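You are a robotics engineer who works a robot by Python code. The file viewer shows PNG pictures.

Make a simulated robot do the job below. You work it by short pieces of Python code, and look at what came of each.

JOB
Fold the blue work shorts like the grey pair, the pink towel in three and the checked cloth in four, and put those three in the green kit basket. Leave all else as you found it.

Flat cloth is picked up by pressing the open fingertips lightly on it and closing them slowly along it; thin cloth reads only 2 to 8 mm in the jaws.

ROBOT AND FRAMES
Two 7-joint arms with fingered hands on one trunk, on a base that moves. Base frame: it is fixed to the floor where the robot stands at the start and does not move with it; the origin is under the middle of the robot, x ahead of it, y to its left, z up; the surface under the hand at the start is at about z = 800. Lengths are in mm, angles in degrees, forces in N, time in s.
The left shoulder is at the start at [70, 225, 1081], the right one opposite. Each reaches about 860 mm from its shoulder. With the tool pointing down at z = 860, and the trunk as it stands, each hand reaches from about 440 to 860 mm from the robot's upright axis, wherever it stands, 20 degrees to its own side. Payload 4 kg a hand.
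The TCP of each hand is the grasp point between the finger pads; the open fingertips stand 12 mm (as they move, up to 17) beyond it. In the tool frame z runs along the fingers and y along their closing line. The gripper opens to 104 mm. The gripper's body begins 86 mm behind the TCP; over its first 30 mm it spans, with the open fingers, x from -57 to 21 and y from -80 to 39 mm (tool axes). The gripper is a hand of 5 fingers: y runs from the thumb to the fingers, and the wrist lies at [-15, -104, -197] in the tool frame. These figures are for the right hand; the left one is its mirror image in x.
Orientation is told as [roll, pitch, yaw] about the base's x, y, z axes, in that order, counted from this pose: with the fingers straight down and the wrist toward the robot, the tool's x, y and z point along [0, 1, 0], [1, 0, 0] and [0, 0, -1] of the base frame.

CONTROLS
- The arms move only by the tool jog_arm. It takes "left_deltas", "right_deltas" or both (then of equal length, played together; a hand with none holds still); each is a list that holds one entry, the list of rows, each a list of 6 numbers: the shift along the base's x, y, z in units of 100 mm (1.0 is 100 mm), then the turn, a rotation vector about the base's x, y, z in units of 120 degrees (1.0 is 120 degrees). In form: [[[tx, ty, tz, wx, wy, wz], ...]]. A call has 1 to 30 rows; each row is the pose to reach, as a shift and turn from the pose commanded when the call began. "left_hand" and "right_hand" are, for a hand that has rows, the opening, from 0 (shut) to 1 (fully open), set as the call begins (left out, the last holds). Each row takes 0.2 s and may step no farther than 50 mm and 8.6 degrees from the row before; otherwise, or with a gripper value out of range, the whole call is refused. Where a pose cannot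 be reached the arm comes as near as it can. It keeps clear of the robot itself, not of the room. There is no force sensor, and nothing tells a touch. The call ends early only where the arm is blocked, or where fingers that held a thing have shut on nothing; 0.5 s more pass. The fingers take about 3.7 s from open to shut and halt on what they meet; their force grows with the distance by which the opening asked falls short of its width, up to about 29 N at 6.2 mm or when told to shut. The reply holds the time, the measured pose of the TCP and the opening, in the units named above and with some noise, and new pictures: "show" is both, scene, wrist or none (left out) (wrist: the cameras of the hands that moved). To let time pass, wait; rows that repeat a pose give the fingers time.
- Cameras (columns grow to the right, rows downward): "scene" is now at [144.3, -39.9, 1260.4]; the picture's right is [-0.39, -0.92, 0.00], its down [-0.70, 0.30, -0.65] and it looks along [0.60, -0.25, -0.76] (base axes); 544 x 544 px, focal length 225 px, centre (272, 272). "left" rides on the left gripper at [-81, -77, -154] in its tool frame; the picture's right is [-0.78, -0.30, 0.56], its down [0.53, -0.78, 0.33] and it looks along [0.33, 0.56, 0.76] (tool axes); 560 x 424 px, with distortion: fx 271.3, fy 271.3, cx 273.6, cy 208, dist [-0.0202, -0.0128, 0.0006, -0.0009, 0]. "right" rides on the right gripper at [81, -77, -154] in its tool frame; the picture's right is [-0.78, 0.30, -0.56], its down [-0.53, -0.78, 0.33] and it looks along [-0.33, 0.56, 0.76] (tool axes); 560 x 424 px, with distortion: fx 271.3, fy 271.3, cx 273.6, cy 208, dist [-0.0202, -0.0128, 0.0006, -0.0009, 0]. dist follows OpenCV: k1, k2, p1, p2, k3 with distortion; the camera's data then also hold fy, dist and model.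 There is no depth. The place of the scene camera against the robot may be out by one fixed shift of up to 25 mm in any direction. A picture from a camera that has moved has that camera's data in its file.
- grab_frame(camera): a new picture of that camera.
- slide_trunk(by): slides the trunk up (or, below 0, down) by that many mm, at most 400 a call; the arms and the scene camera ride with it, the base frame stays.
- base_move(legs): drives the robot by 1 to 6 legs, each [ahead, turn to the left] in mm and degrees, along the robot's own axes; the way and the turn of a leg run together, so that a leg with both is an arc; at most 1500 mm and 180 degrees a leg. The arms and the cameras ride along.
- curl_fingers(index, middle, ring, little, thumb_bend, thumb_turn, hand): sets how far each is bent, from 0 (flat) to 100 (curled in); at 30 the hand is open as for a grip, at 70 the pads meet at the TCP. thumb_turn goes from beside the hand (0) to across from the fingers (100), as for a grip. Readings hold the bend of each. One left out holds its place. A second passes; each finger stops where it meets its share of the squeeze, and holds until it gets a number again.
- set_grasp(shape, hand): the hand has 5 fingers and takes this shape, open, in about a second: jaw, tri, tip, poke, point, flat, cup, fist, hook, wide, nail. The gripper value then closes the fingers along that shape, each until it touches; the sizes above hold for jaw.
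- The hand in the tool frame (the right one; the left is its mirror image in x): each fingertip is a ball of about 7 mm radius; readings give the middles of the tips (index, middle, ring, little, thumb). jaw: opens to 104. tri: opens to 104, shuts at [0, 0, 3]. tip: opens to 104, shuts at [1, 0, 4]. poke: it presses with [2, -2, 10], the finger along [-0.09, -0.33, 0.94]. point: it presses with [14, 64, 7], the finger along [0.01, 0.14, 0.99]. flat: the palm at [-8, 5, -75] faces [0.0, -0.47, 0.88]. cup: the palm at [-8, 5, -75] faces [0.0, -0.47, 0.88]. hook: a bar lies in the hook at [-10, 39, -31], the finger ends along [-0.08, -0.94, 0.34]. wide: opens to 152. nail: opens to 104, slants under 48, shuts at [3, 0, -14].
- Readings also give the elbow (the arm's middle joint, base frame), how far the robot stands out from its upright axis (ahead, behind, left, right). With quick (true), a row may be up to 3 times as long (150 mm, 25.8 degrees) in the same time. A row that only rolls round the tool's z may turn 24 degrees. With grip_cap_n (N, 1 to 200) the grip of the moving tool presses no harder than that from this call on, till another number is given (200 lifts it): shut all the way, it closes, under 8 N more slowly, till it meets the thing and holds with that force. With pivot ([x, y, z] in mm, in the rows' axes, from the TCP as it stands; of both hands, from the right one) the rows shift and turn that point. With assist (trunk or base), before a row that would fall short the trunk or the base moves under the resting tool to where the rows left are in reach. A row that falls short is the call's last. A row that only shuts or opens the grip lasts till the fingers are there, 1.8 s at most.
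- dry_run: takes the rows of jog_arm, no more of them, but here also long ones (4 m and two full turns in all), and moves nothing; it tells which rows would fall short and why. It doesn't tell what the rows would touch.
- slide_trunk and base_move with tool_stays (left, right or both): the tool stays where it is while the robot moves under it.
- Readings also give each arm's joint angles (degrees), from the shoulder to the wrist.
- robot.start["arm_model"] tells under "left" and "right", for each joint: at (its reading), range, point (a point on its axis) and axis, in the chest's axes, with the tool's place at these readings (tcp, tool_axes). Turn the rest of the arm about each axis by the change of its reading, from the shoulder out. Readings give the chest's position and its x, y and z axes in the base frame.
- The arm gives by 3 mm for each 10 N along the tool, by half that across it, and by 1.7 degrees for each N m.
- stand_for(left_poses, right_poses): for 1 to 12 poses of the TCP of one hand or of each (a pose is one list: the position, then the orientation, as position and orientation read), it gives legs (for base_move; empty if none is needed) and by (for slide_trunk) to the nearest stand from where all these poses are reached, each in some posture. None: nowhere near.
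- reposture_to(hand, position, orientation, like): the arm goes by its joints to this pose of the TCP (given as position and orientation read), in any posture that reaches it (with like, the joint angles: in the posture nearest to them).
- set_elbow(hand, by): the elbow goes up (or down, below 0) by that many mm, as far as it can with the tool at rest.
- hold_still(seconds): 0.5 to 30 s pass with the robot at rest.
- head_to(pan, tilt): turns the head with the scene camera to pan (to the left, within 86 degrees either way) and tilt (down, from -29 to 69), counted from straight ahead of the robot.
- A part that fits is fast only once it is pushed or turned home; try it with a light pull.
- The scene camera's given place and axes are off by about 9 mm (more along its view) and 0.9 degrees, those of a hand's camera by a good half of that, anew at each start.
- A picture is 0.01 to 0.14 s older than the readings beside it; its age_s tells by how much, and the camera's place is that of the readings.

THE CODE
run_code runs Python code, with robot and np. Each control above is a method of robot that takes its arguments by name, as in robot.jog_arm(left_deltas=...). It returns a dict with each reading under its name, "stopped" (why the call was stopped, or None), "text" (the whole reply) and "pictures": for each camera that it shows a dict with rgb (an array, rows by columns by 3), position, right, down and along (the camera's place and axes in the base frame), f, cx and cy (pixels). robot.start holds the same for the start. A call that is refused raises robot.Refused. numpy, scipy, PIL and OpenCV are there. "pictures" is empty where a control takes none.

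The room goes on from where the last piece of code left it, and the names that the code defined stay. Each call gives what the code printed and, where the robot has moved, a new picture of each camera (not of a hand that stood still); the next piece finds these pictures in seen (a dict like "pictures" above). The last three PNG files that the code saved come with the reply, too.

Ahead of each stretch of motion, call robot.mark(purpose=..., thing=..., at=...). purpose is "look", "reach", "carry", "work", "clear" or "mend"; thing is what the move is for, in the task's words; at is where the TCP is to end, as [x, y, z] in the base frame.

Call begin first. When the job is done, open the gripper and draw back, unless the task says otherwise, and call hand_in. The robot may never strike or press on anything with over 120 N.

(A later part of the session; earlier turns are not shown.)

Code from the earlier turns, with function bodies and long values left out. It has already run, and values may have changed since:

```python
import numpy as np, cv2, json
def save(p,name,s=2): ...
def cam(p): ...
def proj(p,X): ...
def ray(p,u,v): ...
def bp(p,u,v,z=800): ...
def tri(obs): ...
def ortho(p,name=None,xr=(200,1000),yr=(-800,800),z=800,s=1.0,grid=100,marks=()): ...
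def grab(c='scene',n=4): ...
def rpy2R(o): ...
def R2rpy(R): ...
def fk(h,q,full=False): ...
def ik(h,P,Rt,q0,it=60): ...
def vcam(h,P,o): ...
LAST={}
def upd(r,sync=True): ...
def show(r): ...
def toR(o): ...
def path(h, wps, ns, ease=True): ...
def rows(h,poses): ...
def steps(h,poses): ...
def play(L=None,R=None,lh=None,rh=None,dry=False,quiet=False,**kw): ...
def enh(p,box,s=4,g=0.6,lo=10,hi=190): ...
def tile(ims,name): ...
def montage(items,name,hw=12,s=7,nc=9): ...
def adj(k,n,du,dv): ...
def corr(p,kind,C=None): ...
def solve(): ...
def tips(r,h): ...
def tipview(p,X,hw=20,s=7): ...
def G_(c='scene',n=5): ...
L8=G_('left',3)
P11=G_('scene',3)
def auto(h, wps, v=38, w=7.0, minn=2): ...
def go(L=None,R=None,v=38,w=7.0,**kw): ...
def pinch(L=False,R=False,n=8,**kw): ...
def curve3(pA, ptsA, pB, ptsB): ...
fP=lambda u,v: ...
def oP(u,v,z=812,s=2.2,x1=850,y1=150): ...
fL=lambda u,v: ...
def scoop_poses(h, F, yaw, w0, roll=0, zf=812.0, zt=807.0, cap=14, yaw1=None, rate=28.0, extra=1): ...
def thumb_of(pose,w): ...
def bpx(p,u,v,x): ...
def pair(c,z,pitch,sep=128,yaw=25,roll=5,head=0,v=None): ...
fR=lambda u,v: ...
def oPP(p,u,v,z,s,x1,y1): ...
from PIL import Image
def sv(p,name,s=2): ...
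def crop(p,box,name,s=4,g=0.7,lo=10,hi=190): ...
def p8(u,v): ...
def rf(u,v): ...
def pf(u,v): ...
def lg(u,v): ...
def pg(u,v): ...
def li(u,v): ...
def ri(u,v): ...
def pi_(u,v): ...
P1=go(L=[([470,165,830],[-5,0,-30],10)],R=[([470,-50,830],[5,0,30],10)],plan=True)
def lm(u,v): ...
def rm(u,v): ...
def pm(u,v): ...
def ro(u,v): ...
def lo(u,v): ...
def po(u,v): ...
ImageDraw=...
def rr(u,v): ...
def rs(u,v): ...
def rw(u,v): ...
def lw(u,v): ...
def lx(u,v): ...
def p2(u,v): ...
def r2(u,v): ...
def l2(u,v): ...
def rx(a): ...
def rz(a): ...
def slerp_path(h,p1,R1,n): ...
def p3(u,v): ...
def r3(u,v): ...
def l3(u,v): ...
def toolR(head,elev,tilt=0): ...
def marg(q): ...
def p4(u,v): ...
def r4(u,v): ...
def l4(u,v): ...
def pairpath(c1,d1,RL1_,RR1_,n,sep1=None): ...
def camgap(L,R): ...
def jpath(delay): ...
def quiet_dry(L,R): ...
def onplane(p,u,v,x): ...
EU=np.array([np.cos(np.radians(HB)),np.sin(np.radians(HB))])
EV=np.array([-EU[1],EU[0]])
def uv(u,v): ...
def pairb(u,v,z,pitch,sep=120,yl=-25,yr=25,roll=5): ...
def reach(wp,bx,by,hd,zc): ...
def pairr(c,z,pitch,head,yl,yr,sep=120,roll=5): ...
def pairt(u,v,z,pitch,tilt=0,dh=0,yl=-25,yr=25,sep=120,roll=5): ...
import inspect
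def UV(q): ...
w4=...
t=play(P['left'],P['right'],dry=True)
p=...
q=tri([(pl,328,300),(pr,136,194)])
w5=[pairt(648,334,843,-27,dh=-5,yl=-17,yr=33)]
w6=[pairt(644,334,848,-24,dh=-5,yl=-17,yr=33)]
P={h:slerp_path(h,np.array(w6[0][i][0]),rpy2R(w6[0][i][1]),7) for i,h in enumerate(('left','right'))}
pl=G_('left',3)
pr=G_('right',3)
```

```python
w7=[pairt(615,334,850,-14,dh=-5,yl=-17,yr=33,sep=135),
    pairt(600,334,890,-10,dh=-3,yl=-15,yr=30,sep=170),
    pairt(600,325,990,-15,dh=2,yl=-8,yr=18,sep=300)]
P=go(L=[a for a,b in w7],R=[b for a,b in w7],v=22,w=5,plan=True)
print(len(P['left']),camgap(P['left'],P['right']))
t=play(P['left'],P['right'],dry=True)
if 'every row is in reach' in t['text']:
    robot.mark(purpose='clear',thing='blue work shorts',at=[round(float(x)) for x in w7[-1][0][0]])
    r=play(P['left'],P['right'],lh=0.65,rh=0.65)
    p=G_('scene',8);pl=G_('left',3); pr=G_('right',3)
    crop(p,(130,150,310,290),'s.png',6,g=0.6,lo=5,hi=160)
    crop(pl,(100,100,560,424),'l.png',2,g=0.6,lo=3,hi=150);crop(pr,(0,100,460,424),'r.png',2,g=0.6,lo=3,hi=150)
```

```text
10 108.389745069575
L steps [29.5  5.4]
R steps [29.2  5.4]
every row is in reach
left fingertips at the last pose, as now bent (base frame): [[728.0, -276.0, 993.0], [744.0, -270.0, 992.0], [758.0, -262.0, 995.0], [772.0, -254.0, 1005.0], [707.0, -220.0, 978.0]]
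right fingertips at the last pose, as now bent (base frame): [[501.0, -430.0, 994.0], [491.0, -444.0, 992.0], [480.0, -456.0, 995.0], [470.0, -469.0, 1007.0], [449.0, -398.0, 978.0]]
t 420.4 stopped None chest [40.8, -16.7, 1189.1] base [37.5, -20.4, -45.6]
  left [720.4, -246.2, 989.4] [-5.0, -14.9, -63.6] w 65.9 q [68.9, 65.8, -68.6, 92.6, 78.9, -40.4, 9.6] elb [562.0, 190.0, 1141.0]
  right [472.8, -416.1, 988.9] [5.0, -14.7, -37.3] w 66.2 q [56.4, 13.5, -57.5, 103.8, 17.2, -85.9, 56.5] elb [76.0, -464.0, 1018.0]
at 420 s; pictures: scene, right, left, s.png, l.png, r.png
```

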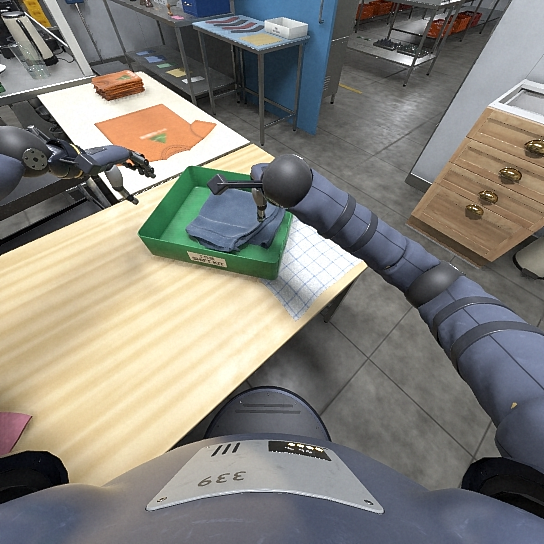

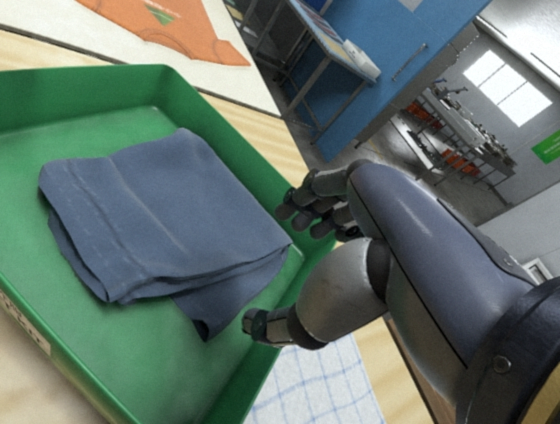

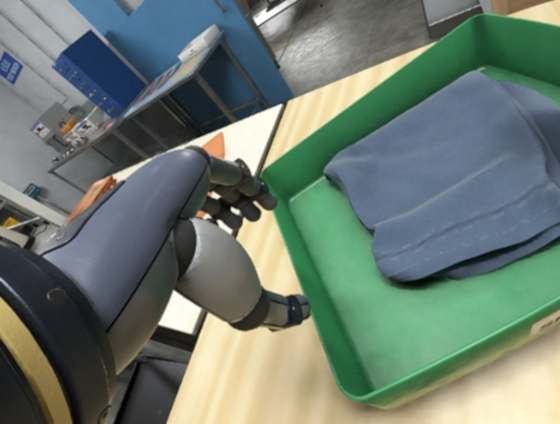

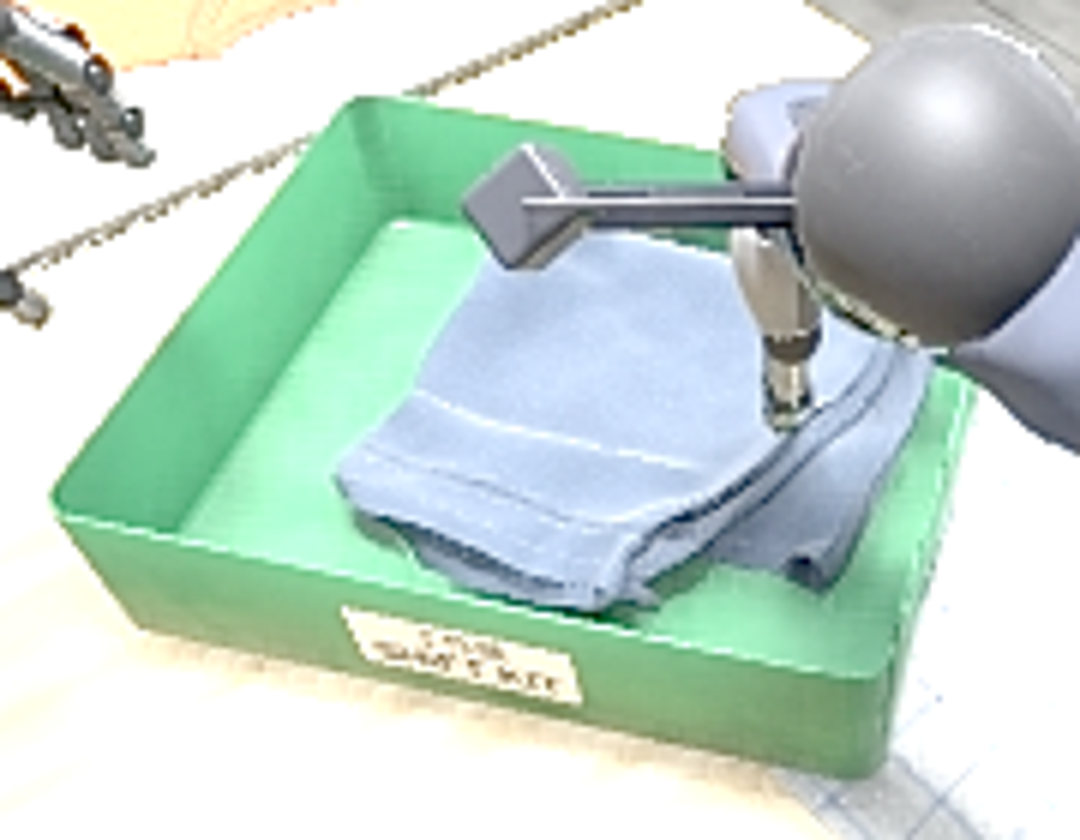

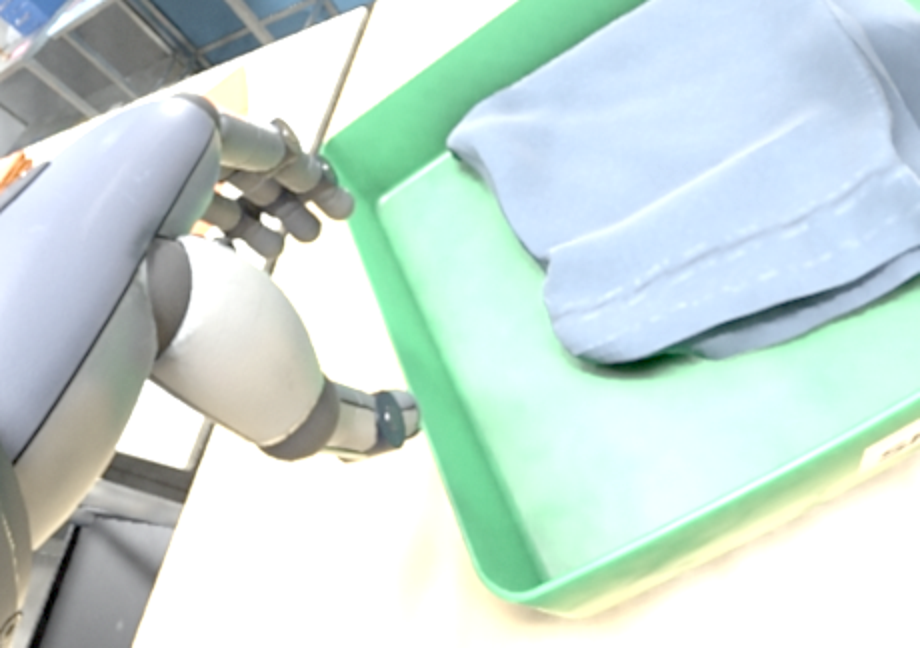

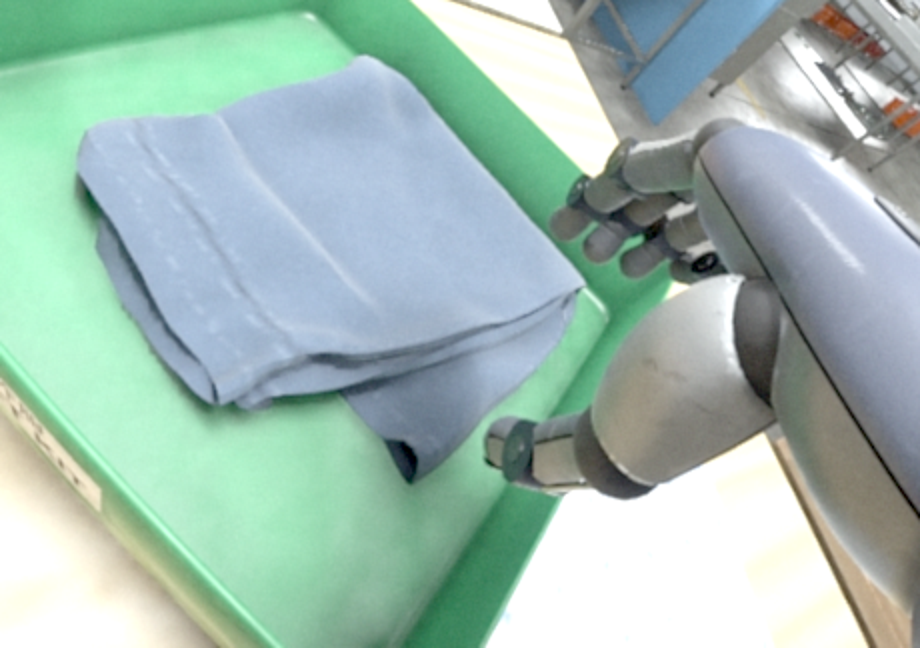

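```python
def orthob(p,name,z=815,s=2.2,ur=(490,870),vr=(80,520),g=0.65,hi=170):
    us=np.arange(ur[1],ur[0],-1/s); vs=np.arange(vr[1],vr[0],-1/s)
    V,U=np.meshgrid(vs,us); W=np.stack([EU[0]*U+EV[0]*V,EU[1]*U+EV[1]*V,np.full_like(U,z)],-1)
    m=proj(p,W).astype(np.float32)
    im=cv2.remap(p['rgb'].astype(np.uint8),m[...,0],m[...,1],cv2.INTER_CUBIC)
    im=(255*np.clip(im/hi,0,1)**g).astype(np.uint8)
    I=Image.fromarray(im); d=ImageDraw.Draw(I,'RGBA')
    for u in range(int(np.ceil(ur[0]/50))*50,ur[1]+1,50):
        d.line([(0,(ur[1]-u)*s),(I.width,(ur[1]-u)*s)],fill=(255,0,0,60)); d.text((2,(ur[1]-u)*s+1),str(u),fill=(255,0,0,255))
    for v in range(int(np.ceil(vr[0]/50))*50,vr[1]+1,50):
        d.line([((vr[1]-v)*s,0),((vr[1]-v)*s,I.height)],fill=(255,0,0,60)); d.text(((vr[1]-v)*s+2,12),str(v),fill=(255,0,0,255))
    I.save(name)
orthob(pr,'r.png'); orthob(pl,'l.png')
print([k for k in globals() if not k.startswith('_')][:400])
```

```text
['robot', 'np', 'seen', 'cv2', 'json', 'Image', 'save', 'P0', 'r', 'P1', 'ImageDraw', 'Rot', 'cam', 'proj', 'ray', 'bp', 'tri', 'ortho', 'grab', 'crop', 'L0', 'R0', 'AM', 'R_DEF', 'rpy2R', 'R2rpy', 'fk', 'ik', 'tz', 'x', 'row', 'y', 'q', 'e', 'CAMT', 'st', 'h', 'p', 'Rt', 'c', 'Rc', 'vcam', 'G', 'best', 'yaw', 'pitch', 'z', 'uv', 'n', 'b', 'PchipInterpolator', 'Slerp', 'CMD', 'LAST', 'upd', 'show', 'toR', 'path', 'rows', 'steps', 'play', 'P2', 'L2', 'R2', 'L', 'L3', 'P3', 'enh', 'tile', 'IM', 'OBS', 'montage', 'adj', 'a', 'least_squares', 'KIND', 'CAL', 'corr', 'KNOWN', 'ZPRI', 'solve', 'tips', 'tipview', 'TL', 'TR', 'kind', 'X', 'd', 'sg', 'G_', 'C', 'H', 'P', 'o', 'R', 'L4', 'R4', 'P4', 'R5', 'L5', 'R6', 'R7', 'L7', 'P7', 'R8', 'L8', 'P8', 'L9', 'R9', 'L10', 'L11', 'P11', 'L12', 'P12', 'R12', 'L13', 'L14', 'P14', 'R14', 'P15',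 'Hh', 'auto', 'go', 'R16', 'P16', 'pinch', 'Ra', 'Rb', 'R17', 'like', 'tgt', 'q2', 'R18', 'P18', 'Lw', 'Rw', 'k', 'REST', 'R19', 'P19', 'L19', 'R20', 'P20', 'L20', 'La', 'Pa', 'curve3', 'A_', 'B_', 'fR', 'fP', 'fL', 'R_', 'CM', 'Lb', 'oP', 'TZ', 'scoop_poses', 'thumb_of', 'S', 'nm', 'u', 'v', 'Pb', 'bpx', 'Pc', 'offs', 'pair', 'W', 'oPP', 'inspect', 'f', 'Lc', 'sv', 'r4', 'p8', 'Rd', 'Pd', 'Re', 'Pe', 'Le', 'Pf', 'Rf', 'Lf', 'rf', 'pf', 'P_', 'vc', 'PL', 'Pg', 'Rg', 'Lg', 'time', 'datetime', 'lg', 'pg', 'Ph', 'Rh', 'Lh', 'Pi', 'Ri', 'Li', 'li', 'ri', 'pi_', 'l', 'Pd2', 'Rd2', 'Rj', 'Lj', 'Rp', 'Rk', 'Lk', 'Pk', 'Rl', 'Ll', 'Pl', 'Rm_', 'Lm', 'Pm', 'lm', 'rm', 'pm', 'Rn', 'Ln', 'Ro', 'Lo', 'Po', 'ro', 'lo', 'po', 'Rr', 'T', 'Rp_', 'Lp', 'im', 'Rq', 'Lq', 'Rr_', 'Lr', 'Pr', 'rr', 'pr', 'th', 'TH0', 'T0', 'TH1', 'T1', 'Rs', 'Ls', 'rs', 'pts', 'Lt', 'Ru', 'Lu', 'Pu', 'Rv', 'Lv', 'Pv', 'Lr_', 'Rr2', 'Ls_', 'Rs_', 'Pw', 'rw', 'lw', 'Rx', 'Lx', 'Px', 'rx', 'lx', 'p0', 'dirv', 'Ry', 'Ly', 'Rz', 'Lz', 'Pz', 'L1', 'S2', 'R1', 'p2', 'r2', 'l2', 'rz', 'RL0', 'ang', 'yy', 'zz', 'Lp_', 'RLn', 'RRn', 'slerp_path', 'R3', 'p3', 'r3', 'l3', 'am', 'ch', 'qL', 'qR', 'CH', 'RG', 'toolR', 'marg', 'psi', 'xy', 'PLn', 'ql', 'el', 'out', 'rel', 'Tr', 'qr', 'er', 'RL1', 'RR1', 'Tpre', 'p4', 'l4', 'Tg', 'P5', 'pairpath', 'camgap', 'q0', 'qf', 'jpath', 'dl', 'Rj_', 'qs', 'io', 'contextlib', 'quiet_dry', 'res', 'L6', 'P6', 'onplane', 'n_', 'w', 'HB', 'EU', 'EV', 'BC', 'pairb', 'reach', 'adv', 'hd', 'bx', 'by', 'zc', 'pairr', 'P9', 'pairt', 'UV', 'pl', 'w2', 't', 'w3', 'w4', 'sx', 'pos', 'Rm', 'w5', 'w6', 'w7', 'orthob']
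at 420 s; pictures: r.png, l.png
```

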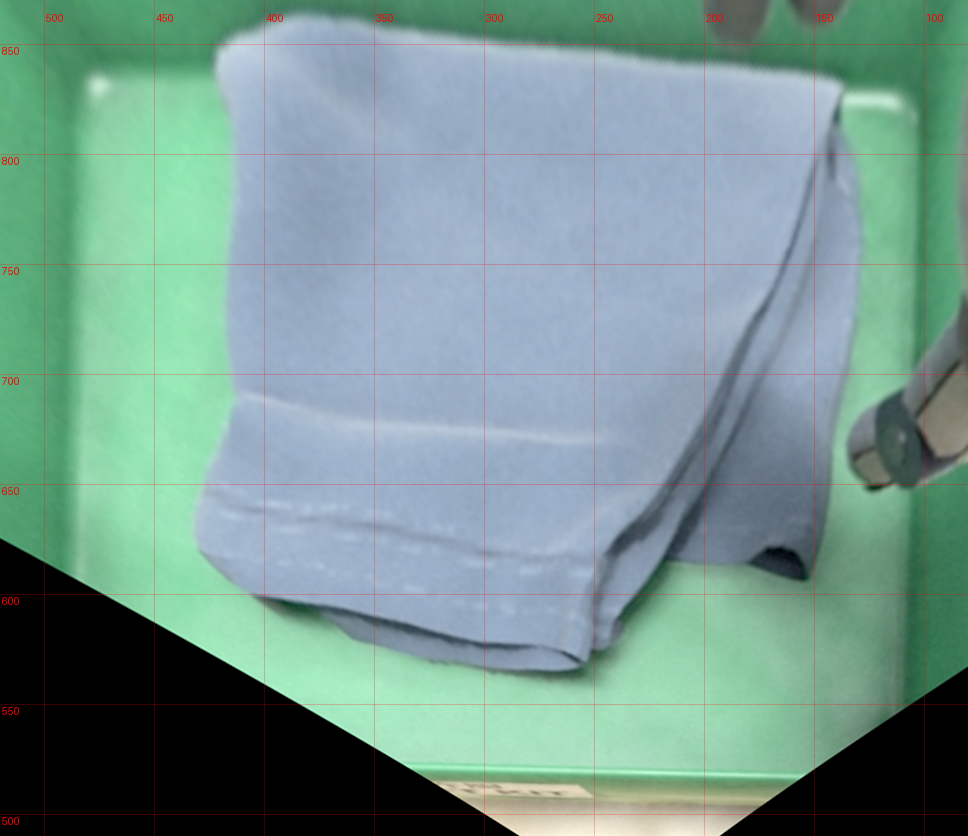

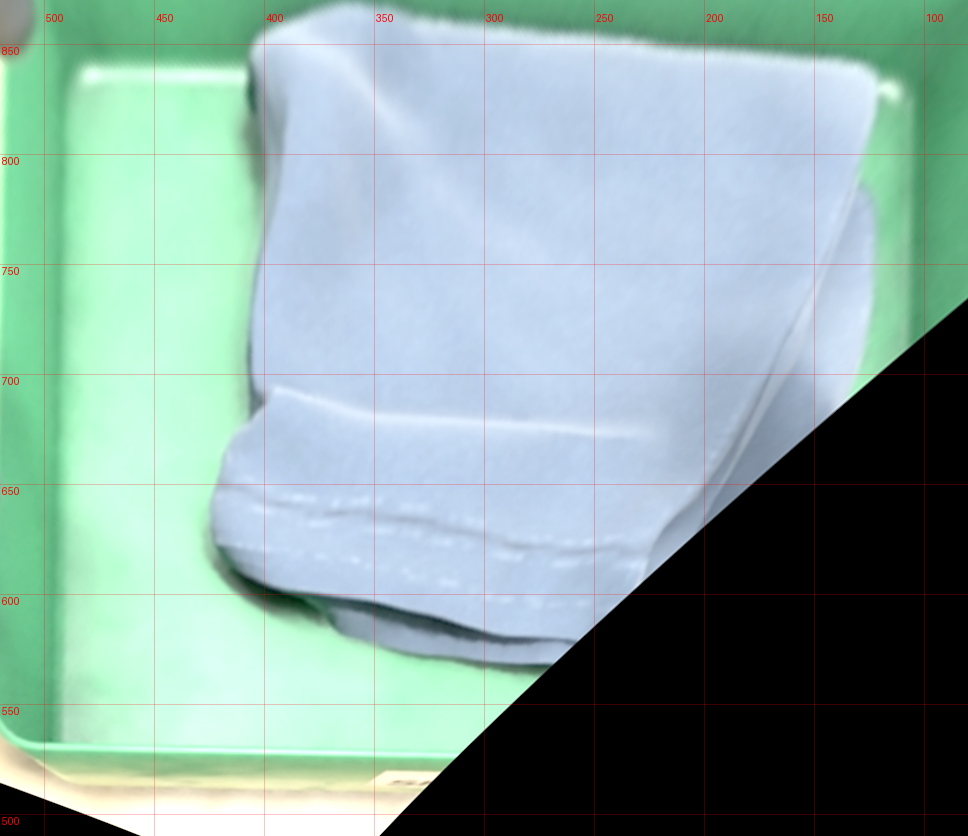

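```python
import os,glob
print([f for f in os.listdir('.')][:100])
# find stored pictures that see the grey pair best
c=[]
for k,v_ in list(globals().items()):
    if isinstance(v_,dict) and 'rgb' in v_ and 'position' in v_:
        try:
            m=proj(v_,np.array([[860,490,810.],[720,340,810],[1000,650,810],[720,650,810],[1000,340,810]]))
            Hh_,Ww_=v_['rgb'].shape[:2]
            d_=np.array([860,490,810.])-np.array(v_['position'])
            if (d_@np.array(v_['along']))>0 and (m[:,0]>0).all() and (m[:,0]<Ww_).all() and (m[:,1]>0).all() and (m[:,1]<Hh_).all():
                c.append((round(np.linalg.norm(d_)),k,Ww_))
        except Exception as e: pass
print(sorted(c)[:20])
```

```text
['o3.png', 'now.json', '.link', 's0.png', 'r.png', 'Lc.png', 'Pc.png', '.new', 'a.png', 'l3.png', '.mark', 'o0.png', 'c.png', 's.png', '.shown', 's2.png', 's1.png', 'o1.png', 'l.png', 'Rc.png', 'printed.txt', 'c1.png', 'o2.png', 'pics', 'm.png', 'b.png']
[(639, 'L0', 560), (647, 'L8', 560), (693, 'Rt', 560), (702, 'Lw', 560), (702, 'Lx', 560), (702, 'Ly', 560), (731, 'Rs', 560), (746, 'Rq', 560), (760, 'Ru', 560), (762, 'Lz', 560), (784, 'L1', 560), (800, 'R18', 560), (806, 'Re', 560), (816, 'Rf', 560), (816, 'Rg', 560), (826, 'R19', 560), (896, 'R20', 560), (955, 'R2', 560), (1048, 'P11', 544), (1048, 'P12', 544)]
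at 420 s; pictures: none, as the robot has not moved
```

```python
for k,nm in (('L0','a.png'),('L8','b.png')):
    pp=globals()[k]
    im=ortho(pp,None,(680,1040),(300,700),815,2.5)
    im=(255*np.clip(im/200,0,1)**0.8).astype(np.uint8)
    I=Image.fromarray(im); d=ImageDraw.Draw(I,'RGBA')
    for x in range(700,1041,50): d.line([(0,(1040-x)*2.5),(I.width,(1040-x)*2.5)],fill=(255,0,0,60)); d.text((2,(1040-x)*2.5),str(x),fill=(255,0,0,255))
    for y in range(300,701,50): d.line([((700-y)*2.5,0),((700-y)*2.5,I.height)],fill=(255,0,0,60)); d.text(((700-y)*2.5,12),str(y),fill=(255,0,0,255))
    I.save(nm)
m=proj(L8,np.array([860,490,810.])); print(m)
x0,y0=int(max(0,m[0]-110)),int(max(0,m[1]-80))
crop(L8,(x0,y0,x0+220,y0+160),'c.png',5,g=0.8,lo=5,hi=200)
```

```text
[142.57016725 290.8379717 ]
at 420 s; pictures: a.png, b.png, c.png
```

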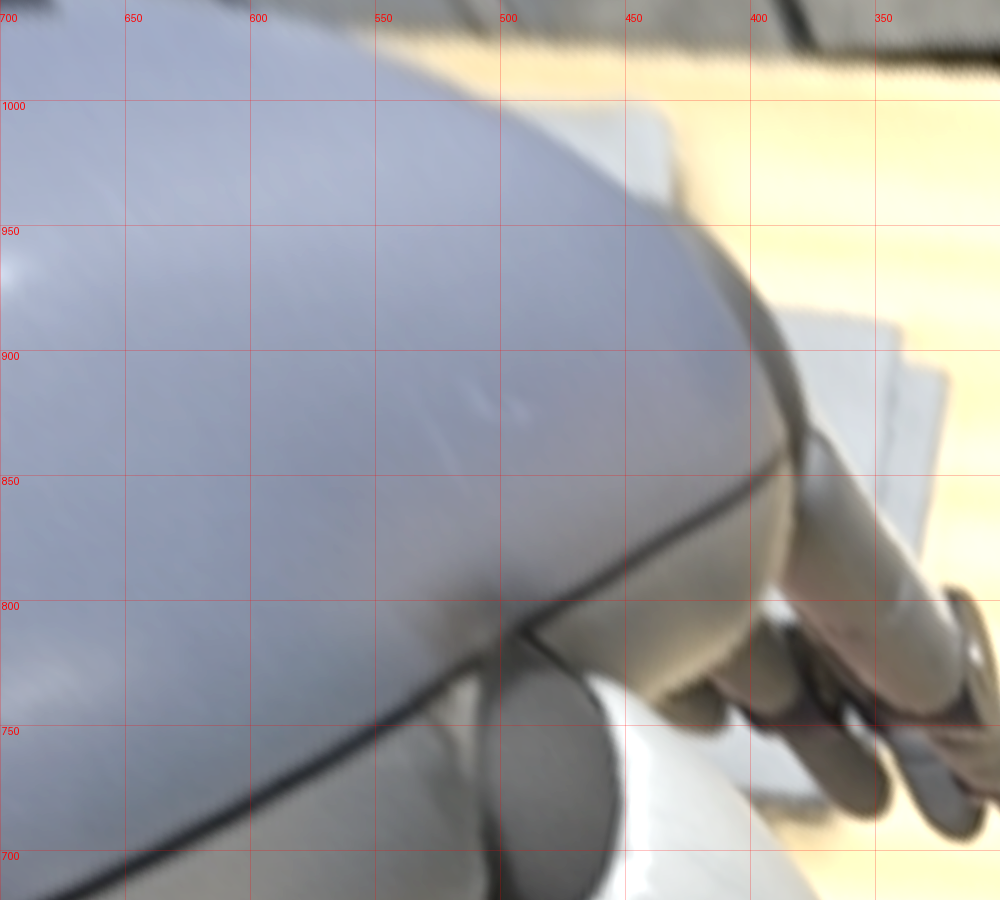

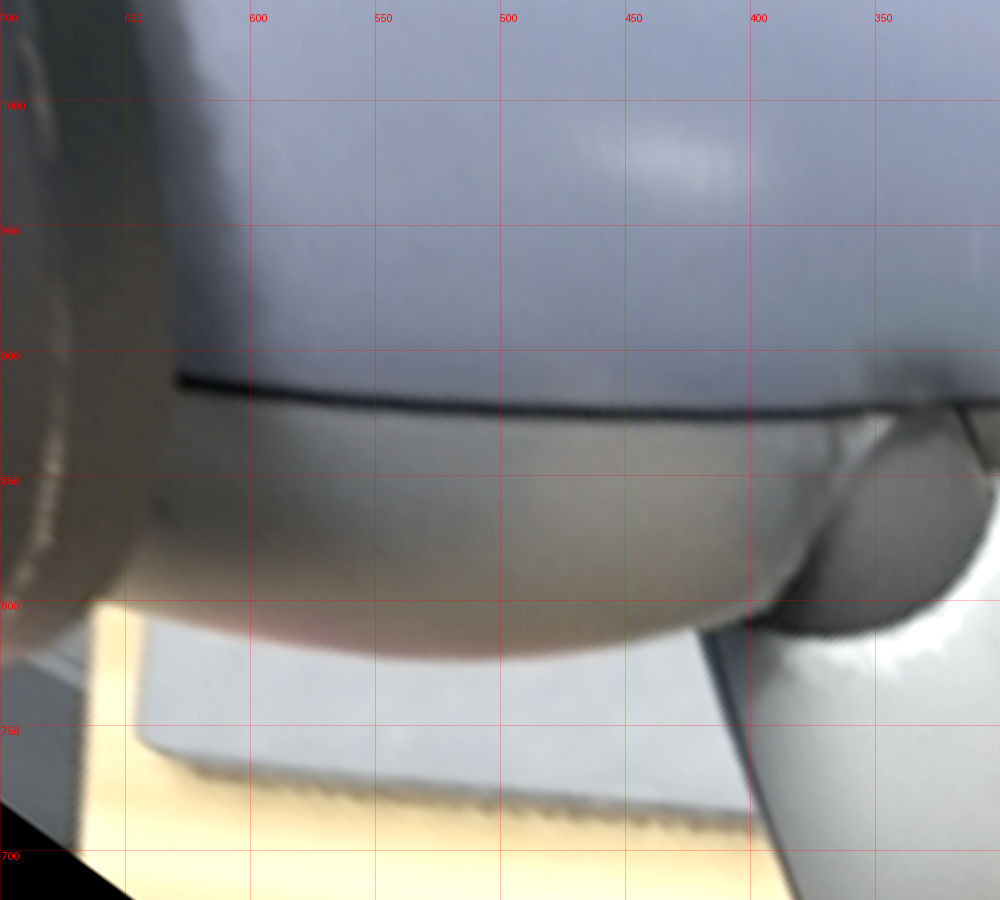

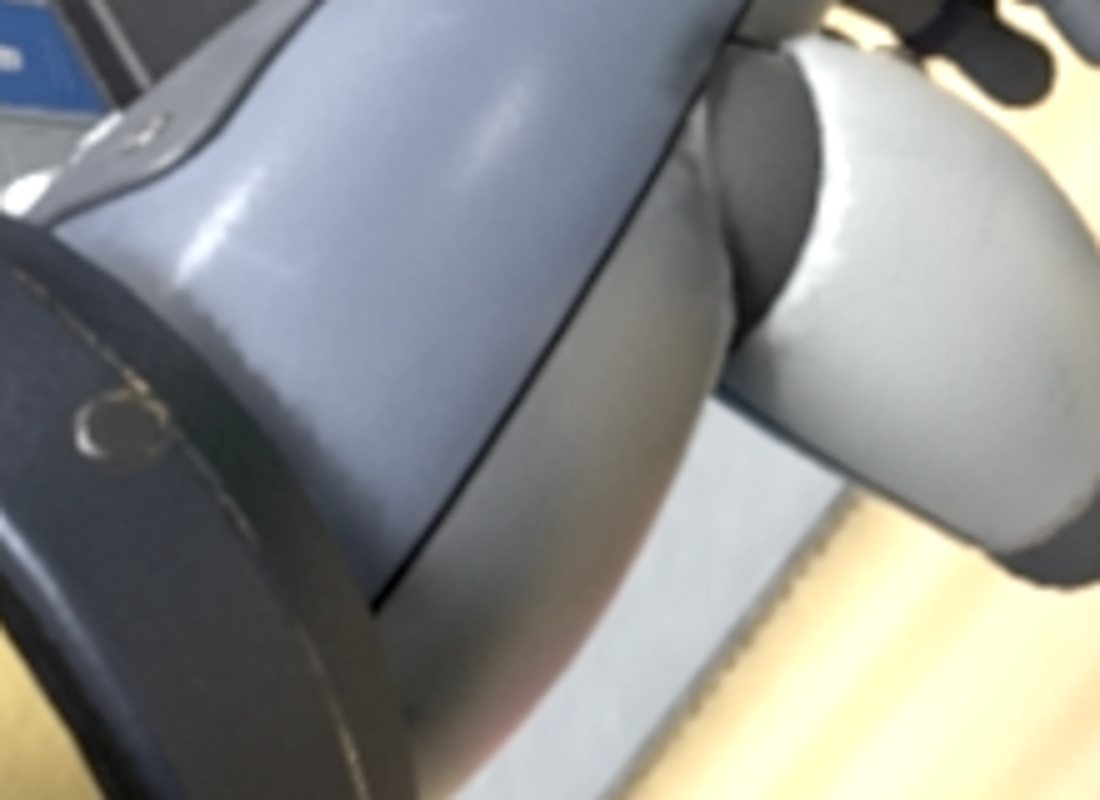

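```python
ims=[]
for k in ('Rt','Lw','Rs','Rq','Ru','R18','Re','R19','P11'):
    pp=globals()[k]
    im=ortho(pp,None,(680,1060),(280,700),815,0.9)
    im=(255*np.clip(im/230,0,1)).astype(np.uint8)
    I=Image.fromarray(im); d=ImageDraw.Draw(I,'RGBA'); d.text((3,3),k,fill=(255,0,0,255))
    for x in range(700,1061,100): d.line([(0,(1060-x)*.9),(I.width,(1060-x)*.9)],fill=(255,0,0,60))
    for y in range(300,701,100): d.line([((700-y)*.9,0),((700-y)*.9,I.height)],fill=(255,0,0,60))
    ims.append(np.array(I))
Image.fromarray(np.vstack([np.hstack(ims[i:i+3]) for i in (0,3,6)])).save('m.png')
```

```text
at 420 s; pictures: m.png
```

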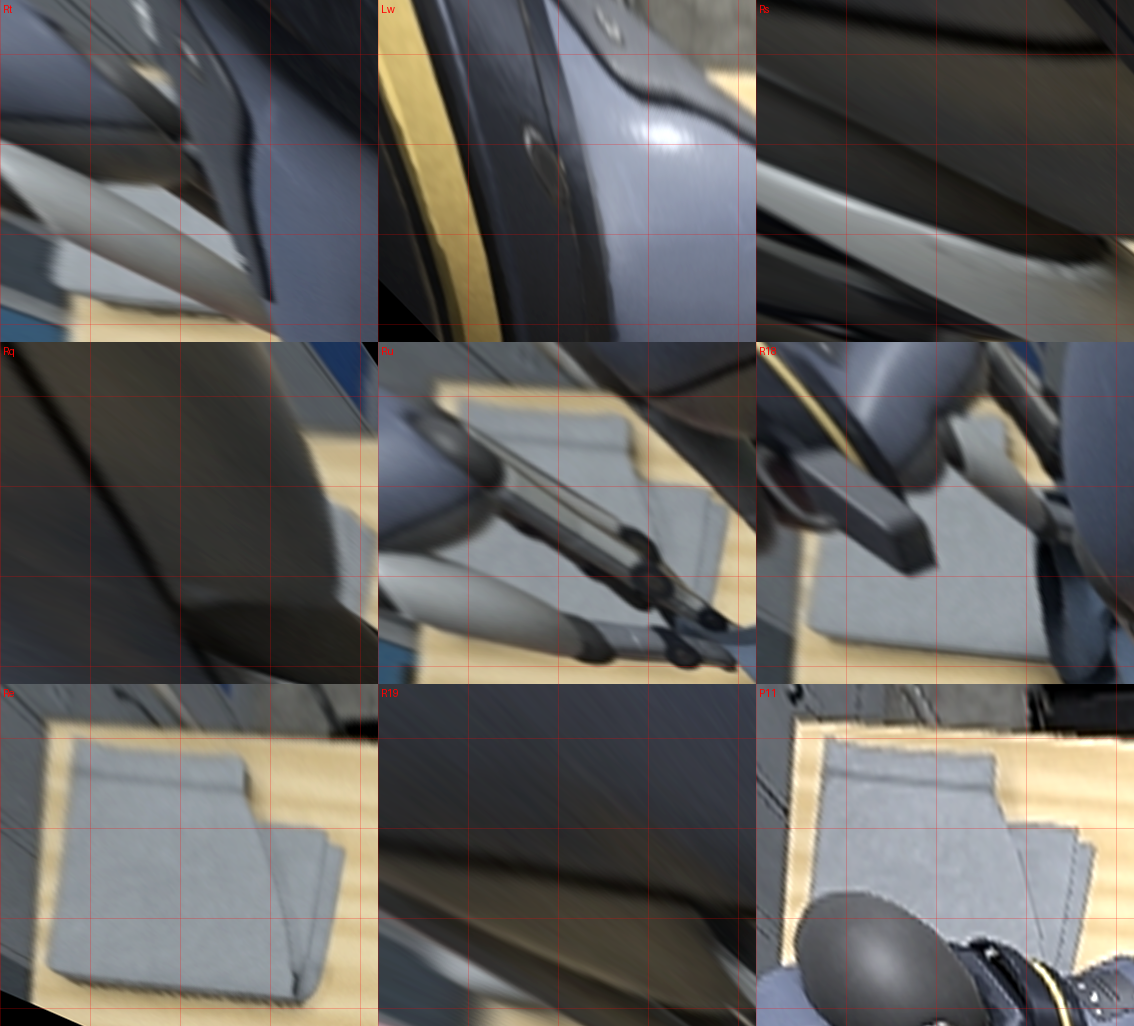

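```python
Image.fromarray(np.hstack([P11['rgb'].astype(np.uint8),P1['rgb'].astype(np.uint8)])).save('a.png')
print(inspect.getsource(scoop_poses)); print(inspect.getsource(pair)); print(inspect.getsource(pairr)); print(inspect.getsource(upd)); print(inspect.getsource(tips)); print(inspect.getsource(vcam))
print({k:LAST[k] for k in LAST if k not in('pictures','text')} if isinstance(LAST,dict) else LAST)
```

```text
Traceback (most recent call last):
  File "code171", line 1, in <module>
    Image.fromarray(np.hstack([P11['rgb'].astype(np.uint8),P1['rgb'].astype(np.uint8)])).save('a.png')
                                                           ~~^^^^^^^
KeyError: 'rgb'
at 420 s; pictures: none, as the robot has not moved
```

```python
Image.fromarray(np.hstack([P11['rgb'].astype(np.uint8),robot.start['pictures']['scene']['rgb'].astype(np.uint8)])).save('a.png')
print({k:LAST[k] for k in LAST if k not in('pictures','text')} if isinstance(LAST,dict) else LAST)
```

```text
{'stopped': None, 't': 420.4, 'left_position': [720.4, -246.2, 989.4], 'left_orientation': [-5.0, -14.9, -63.6], 'left_width': 65.9, 'left_shape': 'jaw', 'left_bend': [44.0, 44.0, 44.0, 45.0, 45.0, 99.0], 'left_fingertips': [[-6.0, 39.2, 3.8], [11.0, 41.6, 4.3], [27.1, 41.0, -0.1], [42.0, 40.4, -12.2], [-0.2, -42.4, 2.8]], 'left_joint angles': [68.9, 65.8, -68.6, 92.6, 78.9, -40.4, 9.6], 'left_elbow': [562.0, 190.0, 1141.0], 'right_position': [472.8, -416.1, 988.9], 'right_orientation': [5.0, -14.7, -37.3], 'right_width': 66.2, 'right_shape': 'jaw', 'right_bend': [44.0, 44.0, 44.0, 44.0, 44.0, 99.0], 'right_fingertips': [[5.3, 39.7, 4.3], [-10.3, 41.3, 4.5], [-28.2, 41.8, 0.7], [-41.9, 42.6, -12.6], [0.1, -42.0, 3.1]], 'right_joint angles': [56.4, 13.5, -57.5, 103.8, 17.2, -85.9, 56.5], 'right_elbow':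 [76.0, -464.0, 1018.0], "left joints allow a turn about the tool's z of": [120.0, -180.0], "right joints allow a turn about the tool's z of": [50.0, -210.0], 'trunk travel left (down, up)': [-685.0, 255.0], 'robot x, y, heading': [37.5, -20.4, -45.6], 'stands out': [700.0, 270.0, 590.0, 350.0], 'chest position': [40.8, -16.7, 1189.1], 'chest axes': [[0.696, -0.718, -0.0002], [0.718, 0.696, -0.0004], [0.0005, 0.0001, 1.0]], 'head pan, tilt': [0.0, 58.0]}
at 420 s; pictures: a.png
```

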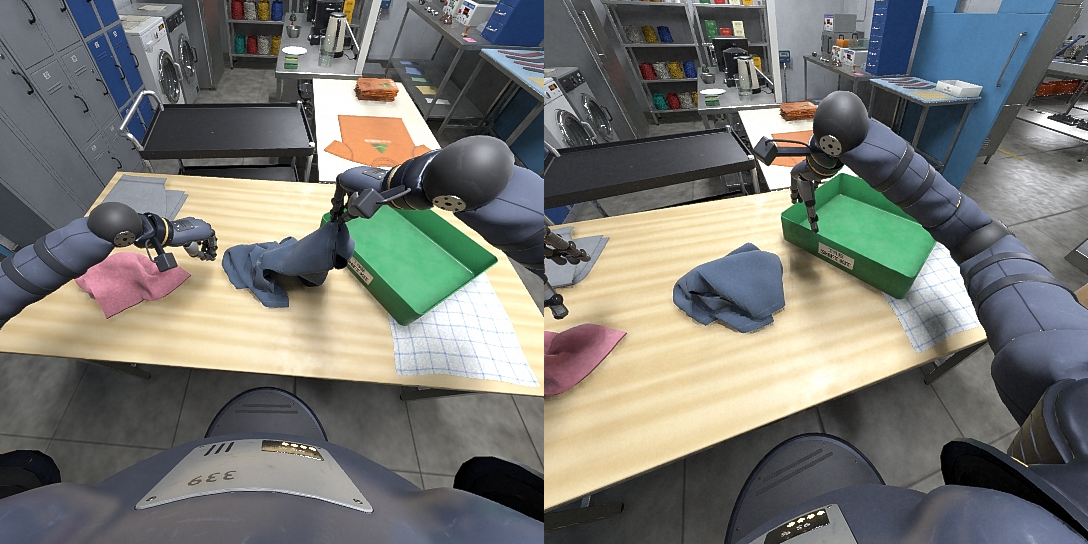

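```python
robot.mark(purpose='reach',thing='pink towel',at=[636,379,990])
r=robot.base_move(legs=[[0,53]]); upd(r); show(r)
p=G_('scene',8)
crop(p,(20,180,260,380),'s.png',4,g=0.8,lo=5,hi=230)
ortho(p,'o1.png',(250,750),(100,700),803,1.6)
```

```text
t 423.5 stopped None chest [40.5, -16.4, 1189.1] base [38.4, -14.8, 7.0]
  left [632.8, 387.6, 989.4] [-5.1, -14.9, -10.7] w 65.9 q [68.8, 65.8, -68.5, 92.7, 78.9, -40.4, 9.6] elb [190.0, 524.0, 1141.0]
  right [619.3, 88.2, 988.6] [4.9, -14.8, 15.7] w 66.2 q [56.3, 13.5, -57.6, 103.8, 17.1, -85.9, 56.5] elb [419.0, -257.0, 1018.0]
at 424 s; pictures: scene, right, left, s.png, o1.png
```

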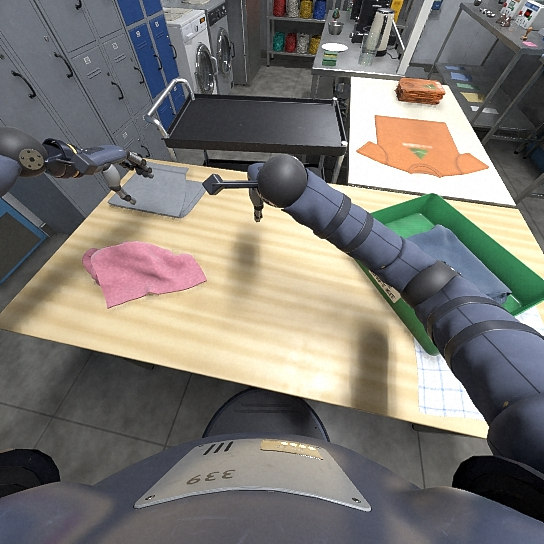

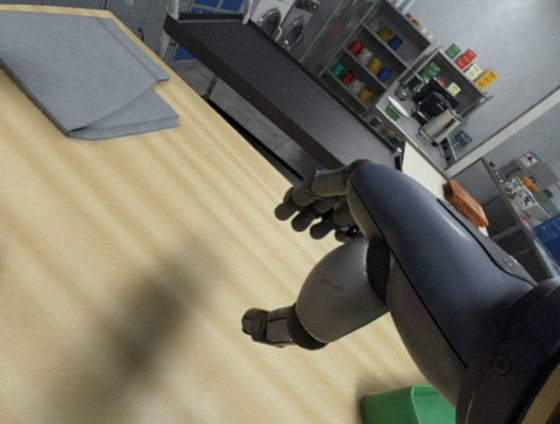

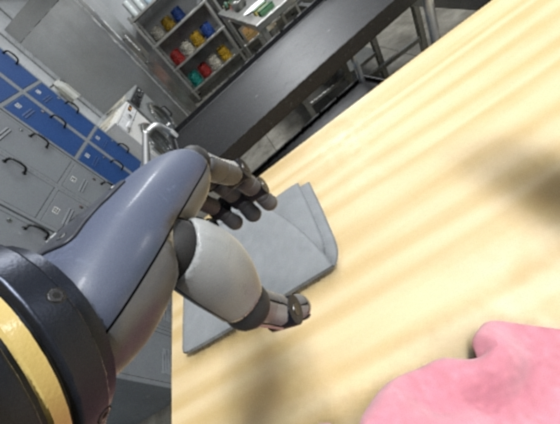

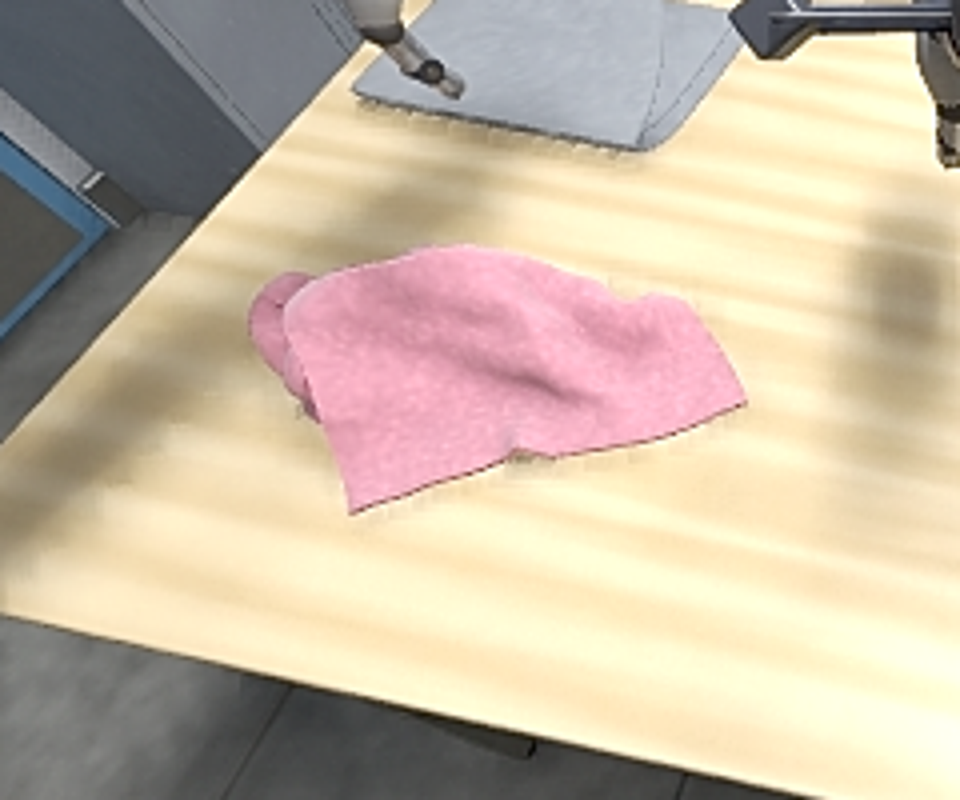

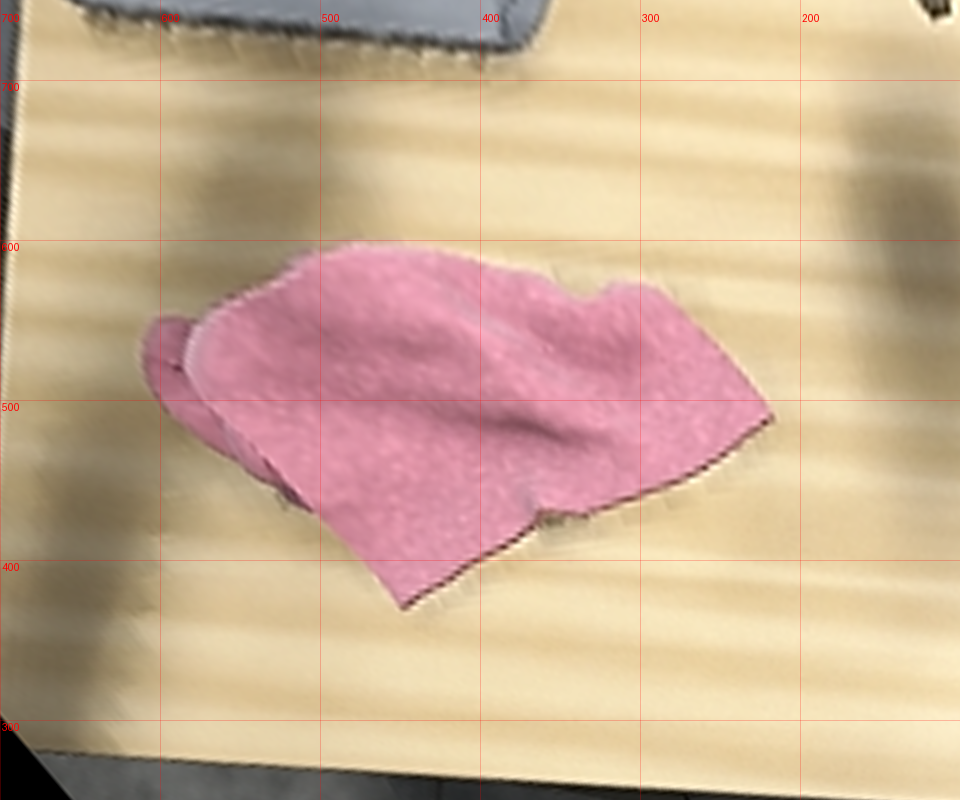

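```python
def dirv(a): return np.array([np.cos(np.radians(a)),np.sin(np.radians(a))])
Cc=np.array([489,217.]); Dc=np.array([370,449.])
gl=Dc+dirv(37)*42-dirv(127)*30; gr=Cc+dirv(37)*42+dirv(127)*30
print(gl,gr,np.linalg.norm(gl-gr))
Lw=[([*gl,880],[-5,0,24])]; Rw=[([*gr,880],[5,0,44])]
P=go(L=Lw,R=Rw,plan=True); print(len(P['left']),camgap(P['left'],P['right']))
t=play(P['left'],P['right'],dry=True)
if 'every row is in reach' in t['text'] and camgap(P['left'],P['right'])>84:
    robot.mark(purpose='reach',thing='pink towel',at=[round(gl[0]),round(gl[1]),810])
    r=play(P['left'],P['right'],lh=0.6,rh=0.6)
    pl=G_('left',3); pr=G_('right',3)
    ortho(pl,'l.png',(330,580),(180,520),803,3,grid=50,marks=[gl,gr]); ortho(pr,'r.png',(330,580),(180,520),803,3,grid=50,marks=[gl,gr])
```

```text
[421.59714212 450.31716567] [504.48824073 266.23529627] 201.88380041417915
7 99.29134190186423
L steps [39.7  6.1]
R steps [38.4  5.1]
every row is in reach
left fingertips at the last pose, as now bent (base frame): [[461.0, 461.0, 876.0], [455.0, 477.0, 875.0], [449.0, 492.0, 877.0], [442.0, 506.0, 888.0], [384.0, 433.0, 877.0]]
right fingertips at the last pose, as now bent (base frame): [[529.0, 298.0, 877.0], [541.0, 287.0, 875.0], [554.0, 275.0, 878.0], [565.0, 265.0, 889.0], [474.0, 237.0, 877.0]]
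t 426.1 stopped None chest [40.6, -16.6, 1189.1] base [38.4, -14.8, 7.0]
  left [421.8, 450.9, 879.6] [-5.1, 0.3, 24.1] w 61.6 q [51.4, 93.1, -75.7, 123.0, 42.8, -45.4, 71.1] elb [46.0, 544.0, 1192.0]
  right [504.9, 265.7, 880.1] [5.2, 0.0, 43.8] w 62.3 q [63.7, -6.6, -79.5, 78.1, 38.1, -67.2, 49.0] elb [422.0, -138.0, 1048.0]
at 426 s; pictures: scene, right, left, l.png, r.png
```

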